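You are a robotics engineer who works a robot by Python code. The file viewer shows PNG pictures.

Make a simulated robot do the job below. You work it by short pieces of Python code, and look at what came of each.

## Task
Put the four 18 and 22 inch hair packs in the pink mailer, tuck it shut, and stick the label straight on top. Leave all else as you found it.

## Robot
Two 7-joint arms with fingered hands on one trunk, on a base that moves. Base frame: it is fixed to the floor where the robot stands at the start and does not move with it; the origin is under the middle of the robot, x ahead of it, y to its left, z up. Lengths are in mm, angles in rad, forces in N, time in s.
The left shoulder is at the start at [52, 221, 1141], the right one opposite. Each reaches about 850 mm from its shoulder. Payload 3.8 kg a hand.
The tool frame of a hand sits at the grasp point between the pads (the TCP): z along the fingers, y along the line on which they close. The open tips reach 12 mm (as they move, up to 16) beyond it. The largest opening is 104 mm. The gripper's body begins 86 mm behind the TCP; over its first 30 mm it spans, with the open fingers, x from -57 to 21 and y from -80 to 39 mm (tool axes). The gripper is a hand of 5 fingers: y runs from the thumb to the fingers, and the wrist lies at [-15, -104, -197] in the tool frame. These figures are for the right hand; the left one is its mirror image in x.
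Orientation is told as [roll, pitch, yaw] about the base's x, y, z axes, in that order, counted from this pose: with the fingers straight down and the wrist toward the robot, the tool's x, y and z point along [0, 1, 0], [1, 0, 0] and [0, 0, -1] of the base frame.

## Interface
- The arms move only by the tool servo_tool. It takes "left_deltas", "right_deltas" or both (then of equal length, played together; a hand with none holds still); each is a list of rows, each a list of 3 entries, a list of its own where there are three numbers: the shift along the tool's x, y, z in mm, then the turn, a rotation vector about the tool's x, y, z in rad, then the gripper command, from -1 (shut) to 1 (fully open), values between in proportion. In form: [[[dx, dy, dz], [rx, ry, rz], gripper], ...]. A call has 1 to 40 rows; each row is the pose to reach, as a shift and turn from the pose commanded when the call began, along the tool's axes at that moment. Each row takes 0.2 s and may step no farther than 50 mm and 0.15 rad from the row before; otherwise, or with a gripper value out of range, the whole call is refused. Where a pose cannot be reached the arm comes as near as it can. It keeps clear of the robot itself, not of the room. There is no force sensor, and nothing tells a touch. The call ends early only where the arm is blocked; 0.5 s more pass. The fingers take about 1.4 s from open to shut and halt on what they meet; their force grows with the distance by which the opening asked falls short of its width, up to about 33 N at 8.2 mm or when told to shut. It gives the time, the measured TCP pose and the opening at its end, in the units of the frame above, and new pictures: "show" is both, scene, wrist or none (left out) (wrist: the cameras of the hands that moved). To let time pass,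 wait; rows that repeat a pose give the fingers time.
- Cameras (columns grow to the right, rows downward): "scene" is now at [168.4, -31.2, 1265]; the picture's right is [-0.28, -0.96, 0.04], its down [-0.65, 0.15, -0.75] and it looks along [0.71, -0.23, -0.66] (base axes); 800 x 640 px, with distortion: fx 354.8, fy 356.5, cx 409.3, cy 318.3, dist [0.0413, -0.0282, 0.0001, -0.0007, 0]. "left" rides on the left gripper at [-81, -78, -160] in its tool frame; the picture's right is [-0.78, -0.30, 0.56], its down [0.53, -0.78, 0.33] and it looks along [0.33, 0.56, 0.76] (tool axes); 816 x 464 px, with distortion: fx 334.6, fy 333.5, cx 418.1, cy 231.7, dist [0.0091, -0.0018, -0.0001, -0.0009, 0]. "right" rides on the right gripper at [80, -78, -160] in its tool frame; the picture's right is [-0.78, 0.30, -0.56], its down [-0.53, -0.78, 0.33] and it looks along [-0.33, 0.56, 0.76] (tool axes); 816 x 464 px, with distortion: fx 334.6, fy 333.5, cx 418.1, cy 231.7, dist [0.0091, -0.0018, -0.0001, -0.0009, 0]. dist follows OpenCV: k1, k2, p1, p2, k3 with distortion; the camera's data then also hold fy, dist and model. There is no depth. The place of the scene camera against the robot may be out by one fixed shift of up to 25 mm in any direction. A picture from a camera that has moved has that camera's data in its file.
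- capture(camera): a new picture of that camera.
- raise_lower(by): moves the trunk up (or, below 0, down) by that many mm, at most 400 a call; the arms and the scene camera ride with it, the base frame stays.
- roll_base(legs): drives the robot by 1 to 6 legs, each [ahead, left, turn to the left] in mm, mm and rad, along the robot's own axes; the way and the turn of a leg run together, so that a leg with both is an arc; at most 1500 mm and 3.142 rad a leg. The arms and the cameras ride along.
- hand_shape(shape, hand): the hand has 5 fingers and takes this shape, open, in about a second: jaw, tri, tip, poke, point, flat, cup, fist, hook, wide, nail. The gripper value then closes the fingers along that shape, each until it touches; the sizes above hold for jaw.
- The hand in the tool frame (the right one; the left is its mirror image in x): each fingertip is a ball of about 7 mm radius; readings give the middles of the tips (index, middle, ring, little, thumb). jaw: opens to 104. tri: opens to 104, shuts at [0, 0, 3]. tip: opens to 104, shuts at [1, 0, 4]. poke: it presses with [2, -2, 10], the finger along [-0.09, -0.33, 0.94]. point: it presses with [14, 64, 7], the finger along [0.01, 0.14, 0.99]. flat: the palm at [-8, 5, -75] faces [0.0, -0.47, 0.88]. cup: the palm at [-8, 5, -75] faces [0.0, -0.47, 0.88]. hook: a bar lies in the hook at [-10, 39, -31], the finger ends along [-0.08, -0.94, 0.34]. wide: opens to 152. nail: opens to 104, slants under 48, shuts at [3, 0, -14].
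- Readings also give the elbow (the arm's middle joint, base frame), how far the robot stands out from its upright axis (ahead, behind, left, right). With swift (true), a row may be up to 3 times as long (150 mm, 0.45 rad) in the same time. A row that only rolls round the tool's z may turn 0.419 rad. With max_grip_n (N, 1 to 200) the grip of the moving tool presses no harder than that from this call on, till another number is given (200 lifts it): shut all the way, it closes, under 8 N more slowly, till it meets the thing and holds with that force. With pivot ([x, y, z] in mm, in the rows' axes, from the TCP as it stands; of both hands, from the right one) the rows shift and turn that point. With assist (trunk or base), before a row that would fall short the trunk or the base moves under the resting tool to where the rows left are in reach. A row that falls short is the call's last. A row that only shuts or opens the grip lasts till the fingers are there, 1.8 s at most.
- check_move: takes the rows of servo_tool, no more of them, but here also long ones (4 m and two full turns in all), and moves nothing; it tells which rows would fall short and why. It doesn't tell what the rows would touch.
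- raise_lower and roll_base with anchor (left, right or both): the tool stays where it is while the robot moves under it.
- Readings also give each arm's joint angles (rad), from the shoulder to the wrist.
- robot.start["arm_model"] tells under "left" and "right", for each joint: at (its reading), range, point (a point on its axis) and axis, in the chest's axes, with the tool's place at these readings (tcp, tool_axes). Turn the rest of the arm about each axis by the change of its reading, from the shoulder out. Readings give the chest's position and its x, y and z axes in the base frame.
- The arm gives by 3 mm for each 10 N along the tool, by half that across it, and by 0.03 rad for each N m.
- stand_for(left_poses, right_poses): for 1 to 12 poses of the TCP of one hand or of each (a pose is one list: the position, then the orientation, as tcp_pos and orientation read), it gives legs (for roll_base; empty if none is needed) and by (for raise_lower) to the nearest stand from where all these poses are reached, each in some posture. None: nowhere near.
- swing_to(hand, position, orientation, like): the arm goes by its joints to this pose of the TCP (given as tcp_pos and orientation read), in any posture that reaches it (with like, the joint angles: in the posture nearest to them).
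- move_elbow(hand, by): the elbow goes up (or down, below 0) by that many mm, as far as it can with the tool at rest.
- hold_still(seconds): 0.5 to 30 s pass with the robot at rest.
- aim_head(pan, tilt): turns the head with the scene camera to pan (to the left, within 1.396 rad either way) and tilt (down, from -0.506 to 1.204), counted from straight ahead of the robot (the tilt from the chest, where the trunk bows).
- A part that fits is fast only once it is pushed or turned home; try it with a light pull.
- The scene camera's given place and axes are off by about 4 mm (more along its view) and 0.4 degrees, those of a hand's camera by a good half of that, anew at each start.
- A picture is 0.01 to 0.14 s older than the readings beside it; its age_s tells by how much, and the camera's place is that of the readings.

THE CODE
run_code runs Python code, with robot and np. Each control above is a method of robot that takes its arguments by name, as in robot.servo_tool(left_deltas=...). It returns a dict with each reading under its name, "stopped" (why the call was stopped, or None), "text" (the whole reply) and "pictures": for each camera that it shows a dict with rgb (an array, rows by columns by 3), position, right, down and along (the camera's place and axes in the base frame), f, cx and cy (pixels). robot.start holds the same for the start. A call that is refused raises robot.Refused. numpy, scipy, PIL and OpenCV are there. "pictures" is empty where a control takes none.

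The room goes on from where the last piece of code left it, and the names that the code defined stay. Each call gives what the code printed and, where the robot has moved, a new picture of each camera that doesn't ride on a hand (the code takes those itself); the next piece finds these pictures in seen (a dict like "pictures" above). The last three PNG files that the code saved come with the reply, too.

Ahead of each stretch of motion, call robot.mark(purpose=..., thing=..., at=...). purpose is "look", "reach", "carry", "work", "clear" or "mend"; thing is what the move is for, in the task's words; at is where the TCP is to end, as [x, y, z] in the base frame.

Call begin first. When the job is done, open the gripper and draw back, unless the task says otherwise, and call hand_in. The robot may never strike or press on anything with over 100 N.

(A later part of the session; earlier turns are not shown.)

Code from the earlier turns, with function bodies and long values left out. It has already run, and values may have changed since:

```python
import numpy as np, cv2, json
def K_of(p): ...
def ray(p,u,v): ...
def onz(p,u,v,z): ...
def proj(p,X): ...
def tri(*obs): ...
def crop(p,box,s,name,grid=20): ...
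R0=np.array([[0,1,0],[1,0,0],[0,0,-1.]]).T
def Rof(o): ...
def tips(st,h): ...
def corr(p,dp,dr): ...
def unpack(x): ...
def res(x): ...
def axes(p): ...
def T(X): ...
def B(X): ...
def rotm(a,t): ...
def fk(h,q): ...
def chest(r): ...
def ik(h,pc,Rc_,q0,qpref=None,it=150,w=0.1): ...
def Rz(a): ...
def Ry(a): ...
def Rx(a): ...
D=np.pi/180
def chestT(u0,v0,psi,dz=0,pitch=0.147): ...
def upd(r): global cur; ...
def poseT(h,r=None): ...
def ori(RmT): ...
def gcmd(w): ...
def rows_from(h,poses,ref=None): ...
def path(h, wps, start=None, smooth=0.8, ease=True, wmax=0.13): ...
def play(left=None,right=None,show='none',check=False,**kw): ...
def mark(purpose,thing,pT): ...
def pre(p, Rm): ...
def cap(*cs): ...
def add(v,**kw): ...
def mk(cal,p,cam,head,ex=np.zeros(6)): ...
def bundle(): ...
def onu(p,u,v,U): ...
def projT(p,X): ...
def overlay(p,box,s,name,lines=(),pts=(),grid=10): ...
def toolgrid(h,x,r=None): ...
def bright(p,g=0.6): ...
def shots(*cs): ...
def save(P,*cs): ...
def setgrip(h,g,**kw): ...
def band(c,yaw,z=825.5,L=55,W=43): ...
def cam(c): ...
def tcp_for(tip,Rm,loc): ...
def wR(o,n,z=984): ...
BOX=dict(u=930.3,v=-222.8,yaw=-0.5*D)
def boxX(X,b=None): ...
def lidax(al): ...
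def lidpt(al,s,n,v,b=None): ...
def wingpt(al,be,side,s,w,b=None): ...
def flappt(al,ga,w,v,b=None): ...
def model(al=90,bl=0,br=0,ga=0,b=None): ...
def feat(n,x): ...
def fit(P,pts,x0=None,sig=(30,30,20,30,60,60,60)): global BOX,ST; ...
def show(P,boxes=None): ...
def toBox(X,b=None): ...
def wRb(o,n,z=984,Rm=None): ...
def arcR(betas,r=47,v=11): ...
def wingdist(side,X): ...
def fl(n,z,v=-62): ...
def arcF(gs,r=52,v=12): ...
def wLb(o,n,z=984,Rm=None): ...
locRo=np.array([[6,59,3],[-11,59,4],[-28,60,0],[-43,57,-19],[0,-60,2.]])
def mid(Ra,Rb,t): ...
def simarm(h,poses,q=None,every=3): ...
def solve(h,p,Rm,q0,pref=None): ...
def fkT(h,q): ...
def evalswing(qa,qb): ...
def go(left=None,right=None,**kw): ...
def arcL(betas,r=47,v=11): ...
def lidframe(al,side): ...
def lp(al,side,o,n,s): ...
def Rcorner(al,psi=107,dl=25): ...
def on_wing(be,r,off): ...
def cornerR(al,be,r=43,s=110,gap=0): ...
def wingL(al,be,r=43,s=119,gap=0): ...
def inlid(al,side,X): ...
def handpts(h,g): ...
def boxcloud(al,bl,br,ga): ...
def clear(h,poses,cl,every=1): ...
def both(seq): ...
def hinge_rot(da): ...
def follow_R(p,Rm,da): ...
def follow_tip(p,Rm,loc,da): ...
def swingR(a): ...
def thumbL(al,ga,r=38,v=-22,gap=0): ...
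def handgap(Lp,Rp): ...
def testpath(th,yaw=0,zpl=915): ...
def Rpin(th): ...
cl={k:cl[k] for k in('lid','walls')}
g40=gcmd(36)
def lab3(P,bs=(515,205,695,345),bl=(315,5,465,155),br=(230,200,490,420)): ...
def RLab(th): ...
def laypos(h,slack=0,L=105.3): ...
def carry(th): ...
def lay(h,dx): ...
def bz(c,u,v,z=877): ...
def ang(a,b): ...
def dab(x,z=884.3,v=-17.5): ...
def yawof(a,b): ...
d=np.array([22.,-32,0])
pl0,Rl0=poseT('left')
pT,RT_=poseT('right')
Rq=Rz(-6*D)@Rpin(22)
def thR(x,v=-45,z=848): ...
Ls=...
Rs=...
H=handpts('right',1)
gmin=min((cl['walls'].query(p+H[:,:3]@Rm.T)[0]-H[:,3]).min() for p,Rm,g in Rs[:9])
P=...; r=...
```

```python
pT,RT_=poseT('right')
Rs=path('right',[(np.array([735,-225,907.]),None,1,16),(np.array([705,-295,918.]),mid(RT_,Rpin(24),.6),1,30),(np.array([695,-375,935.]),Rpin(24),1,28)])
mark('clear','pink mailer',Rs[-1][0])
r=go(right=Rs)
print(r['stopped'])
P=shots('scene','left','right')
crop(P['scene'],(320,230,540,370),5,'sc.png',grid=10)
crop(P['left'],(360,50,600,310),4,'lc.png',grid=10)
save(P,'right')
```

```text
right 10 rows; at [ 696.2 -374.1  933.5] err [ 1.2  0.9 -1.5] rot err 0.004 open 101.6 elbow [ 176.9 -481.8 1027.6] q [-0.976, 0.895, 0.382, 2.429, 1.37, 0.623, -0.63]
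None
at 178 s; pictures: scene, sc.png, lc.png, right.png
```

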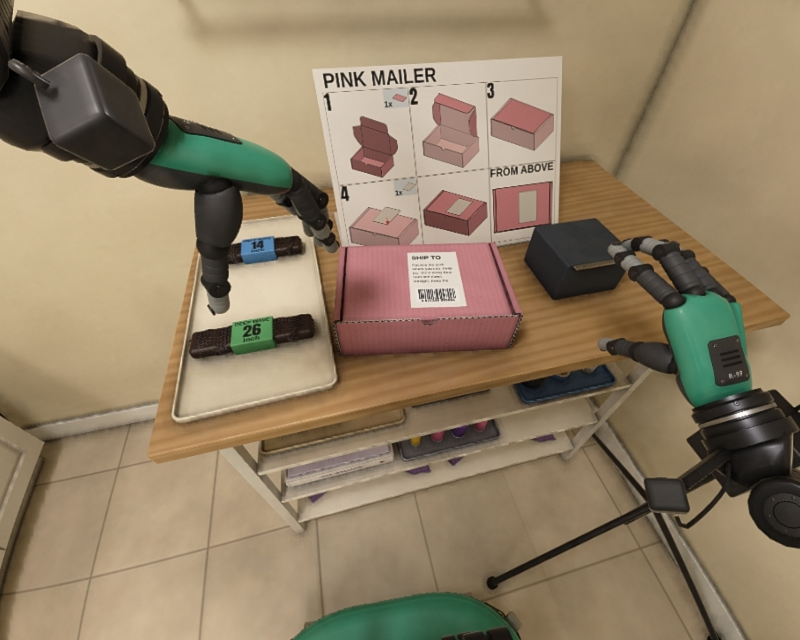

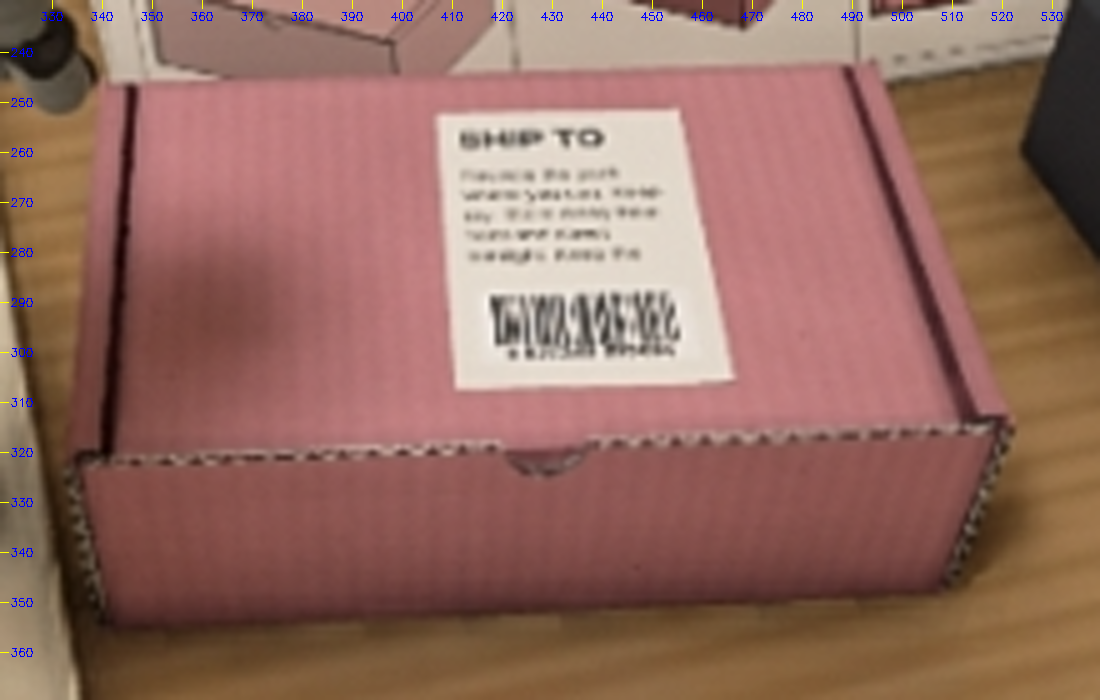

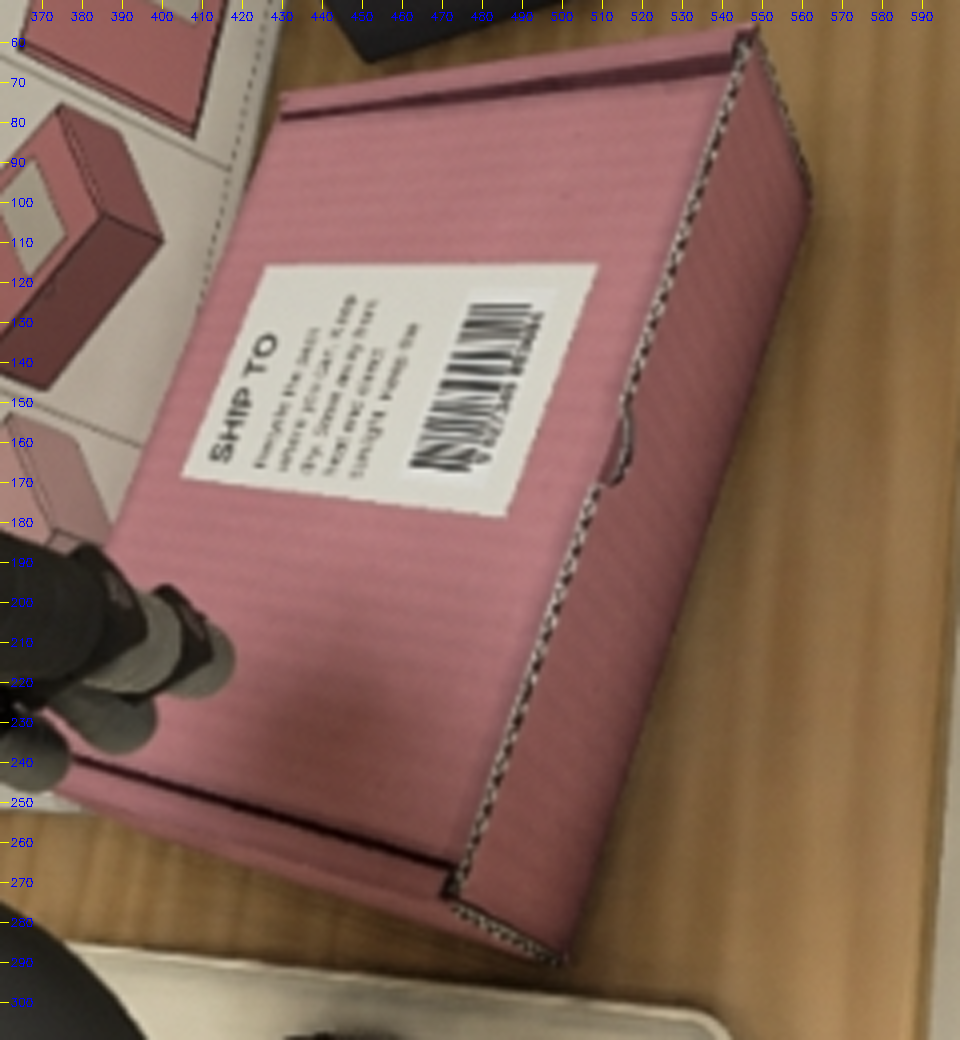

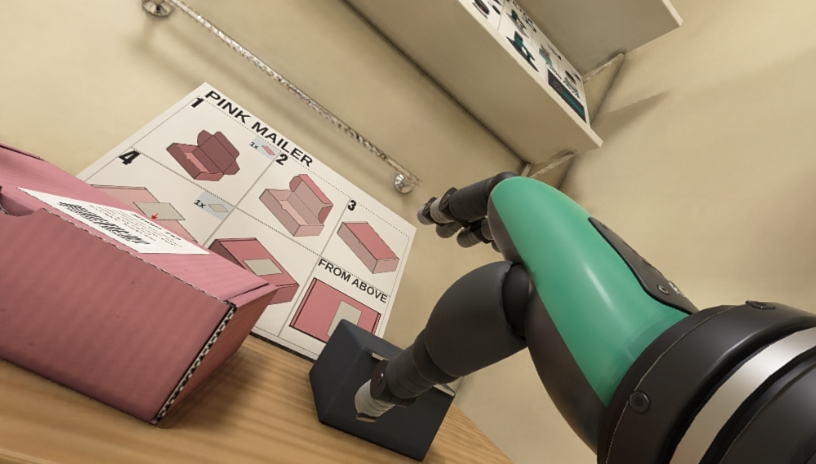

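```python
G={'labFL':[('scene',407,252.4),('left',405,168.7)],'labFR':[('scene',455.5,251.2),('left',426,115.6)],'labNL':[('scene',410.7,307.4),('left',486,178.8)],'labNR':[('scene',466.6,305.5),('left',509.3,115.2)],
'rimFL':[('scene',333.3,321.5),('left',472,275.5)],'rimFR':[('scene',522.3,313.7),('left',548.5,56)],'rimBR':[('scene',494.5,241.8),('left',429.5,73.5)]}
Q={}
for k,o in G.items():
    X,e=tri(*[(P[c],u,v) for c,u,v in o]); Q[k]=T(X); print(k,Q[k].round(1),np.round(e,1))
yl=np.mean([yawof('labFL','labNL'),yawof('labFR','labNR'),yawof('labNL','labNR')-90,yawof('labFL','labFR')-90]); yb=yawof('rimFL','rimFR')-90
print('label yaw',round(yl,2),'box yaw',round(yb,2),round(yawof('rimBR','rimFR'),2))
fc=(Q['rimFL']+Q['rimFR'])/2; BOX.update(u=fc[0]+158.5*np.cos(yb*D),v=fc[1]+158.5*np.sin(yb*D),yaw=yb*D)
print({k:toBox(v).round(1).tolist() for k,v in Q.items()})
c=boxX([-79,0,0]); print('centre',c.round(),'from start',np.hypot(c[0]-851,c[1]+229).round())
print('tray corner',T(onz(P['scene'],336,384,812)).round())
```

```text
labFL [ 899.2 -181.1  880.2] [0.6 0.6]
labFR [ 886.5 -255.8  879. ] [0.7 0.7]
labNL [ 789.4 -158.6  876.6] [0. 0.]
labNR [ 775.2 -232.8  876.2] [0.4 0.4]
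rimFL [785.4 -56.1 879.8] [0.3 0.3]
rimFR [ 741.7 -297.4  877.9] [1.3 1.3]
rimBR [ 900.1 -328.1  875.3] [0.4 0.4]
label yaw -10.92 box yaw -10.27 -10.97
{'labFL': [-24.3, 19.9, 880.2], 'labFR': [-23.5, -55.8, 879.0], 'labNL': [-136.3, 22.4, 876.6], 'labNR': [-137.0, -53.1, 876.2], 'rimFL': [-158.5, 122.6, 879.8], 'rimFR': [-158.5, -122.6, 877.9], 'rimBR': [2.8, -124.6, 875.3]}
centre [ 842. -191.    0.] from start 39.0
tray corner [737. -45. 812.]
at 178 s; pictures: none, as the robot has not moved
```

Request:
hand_in()

```text
Handed in.
```

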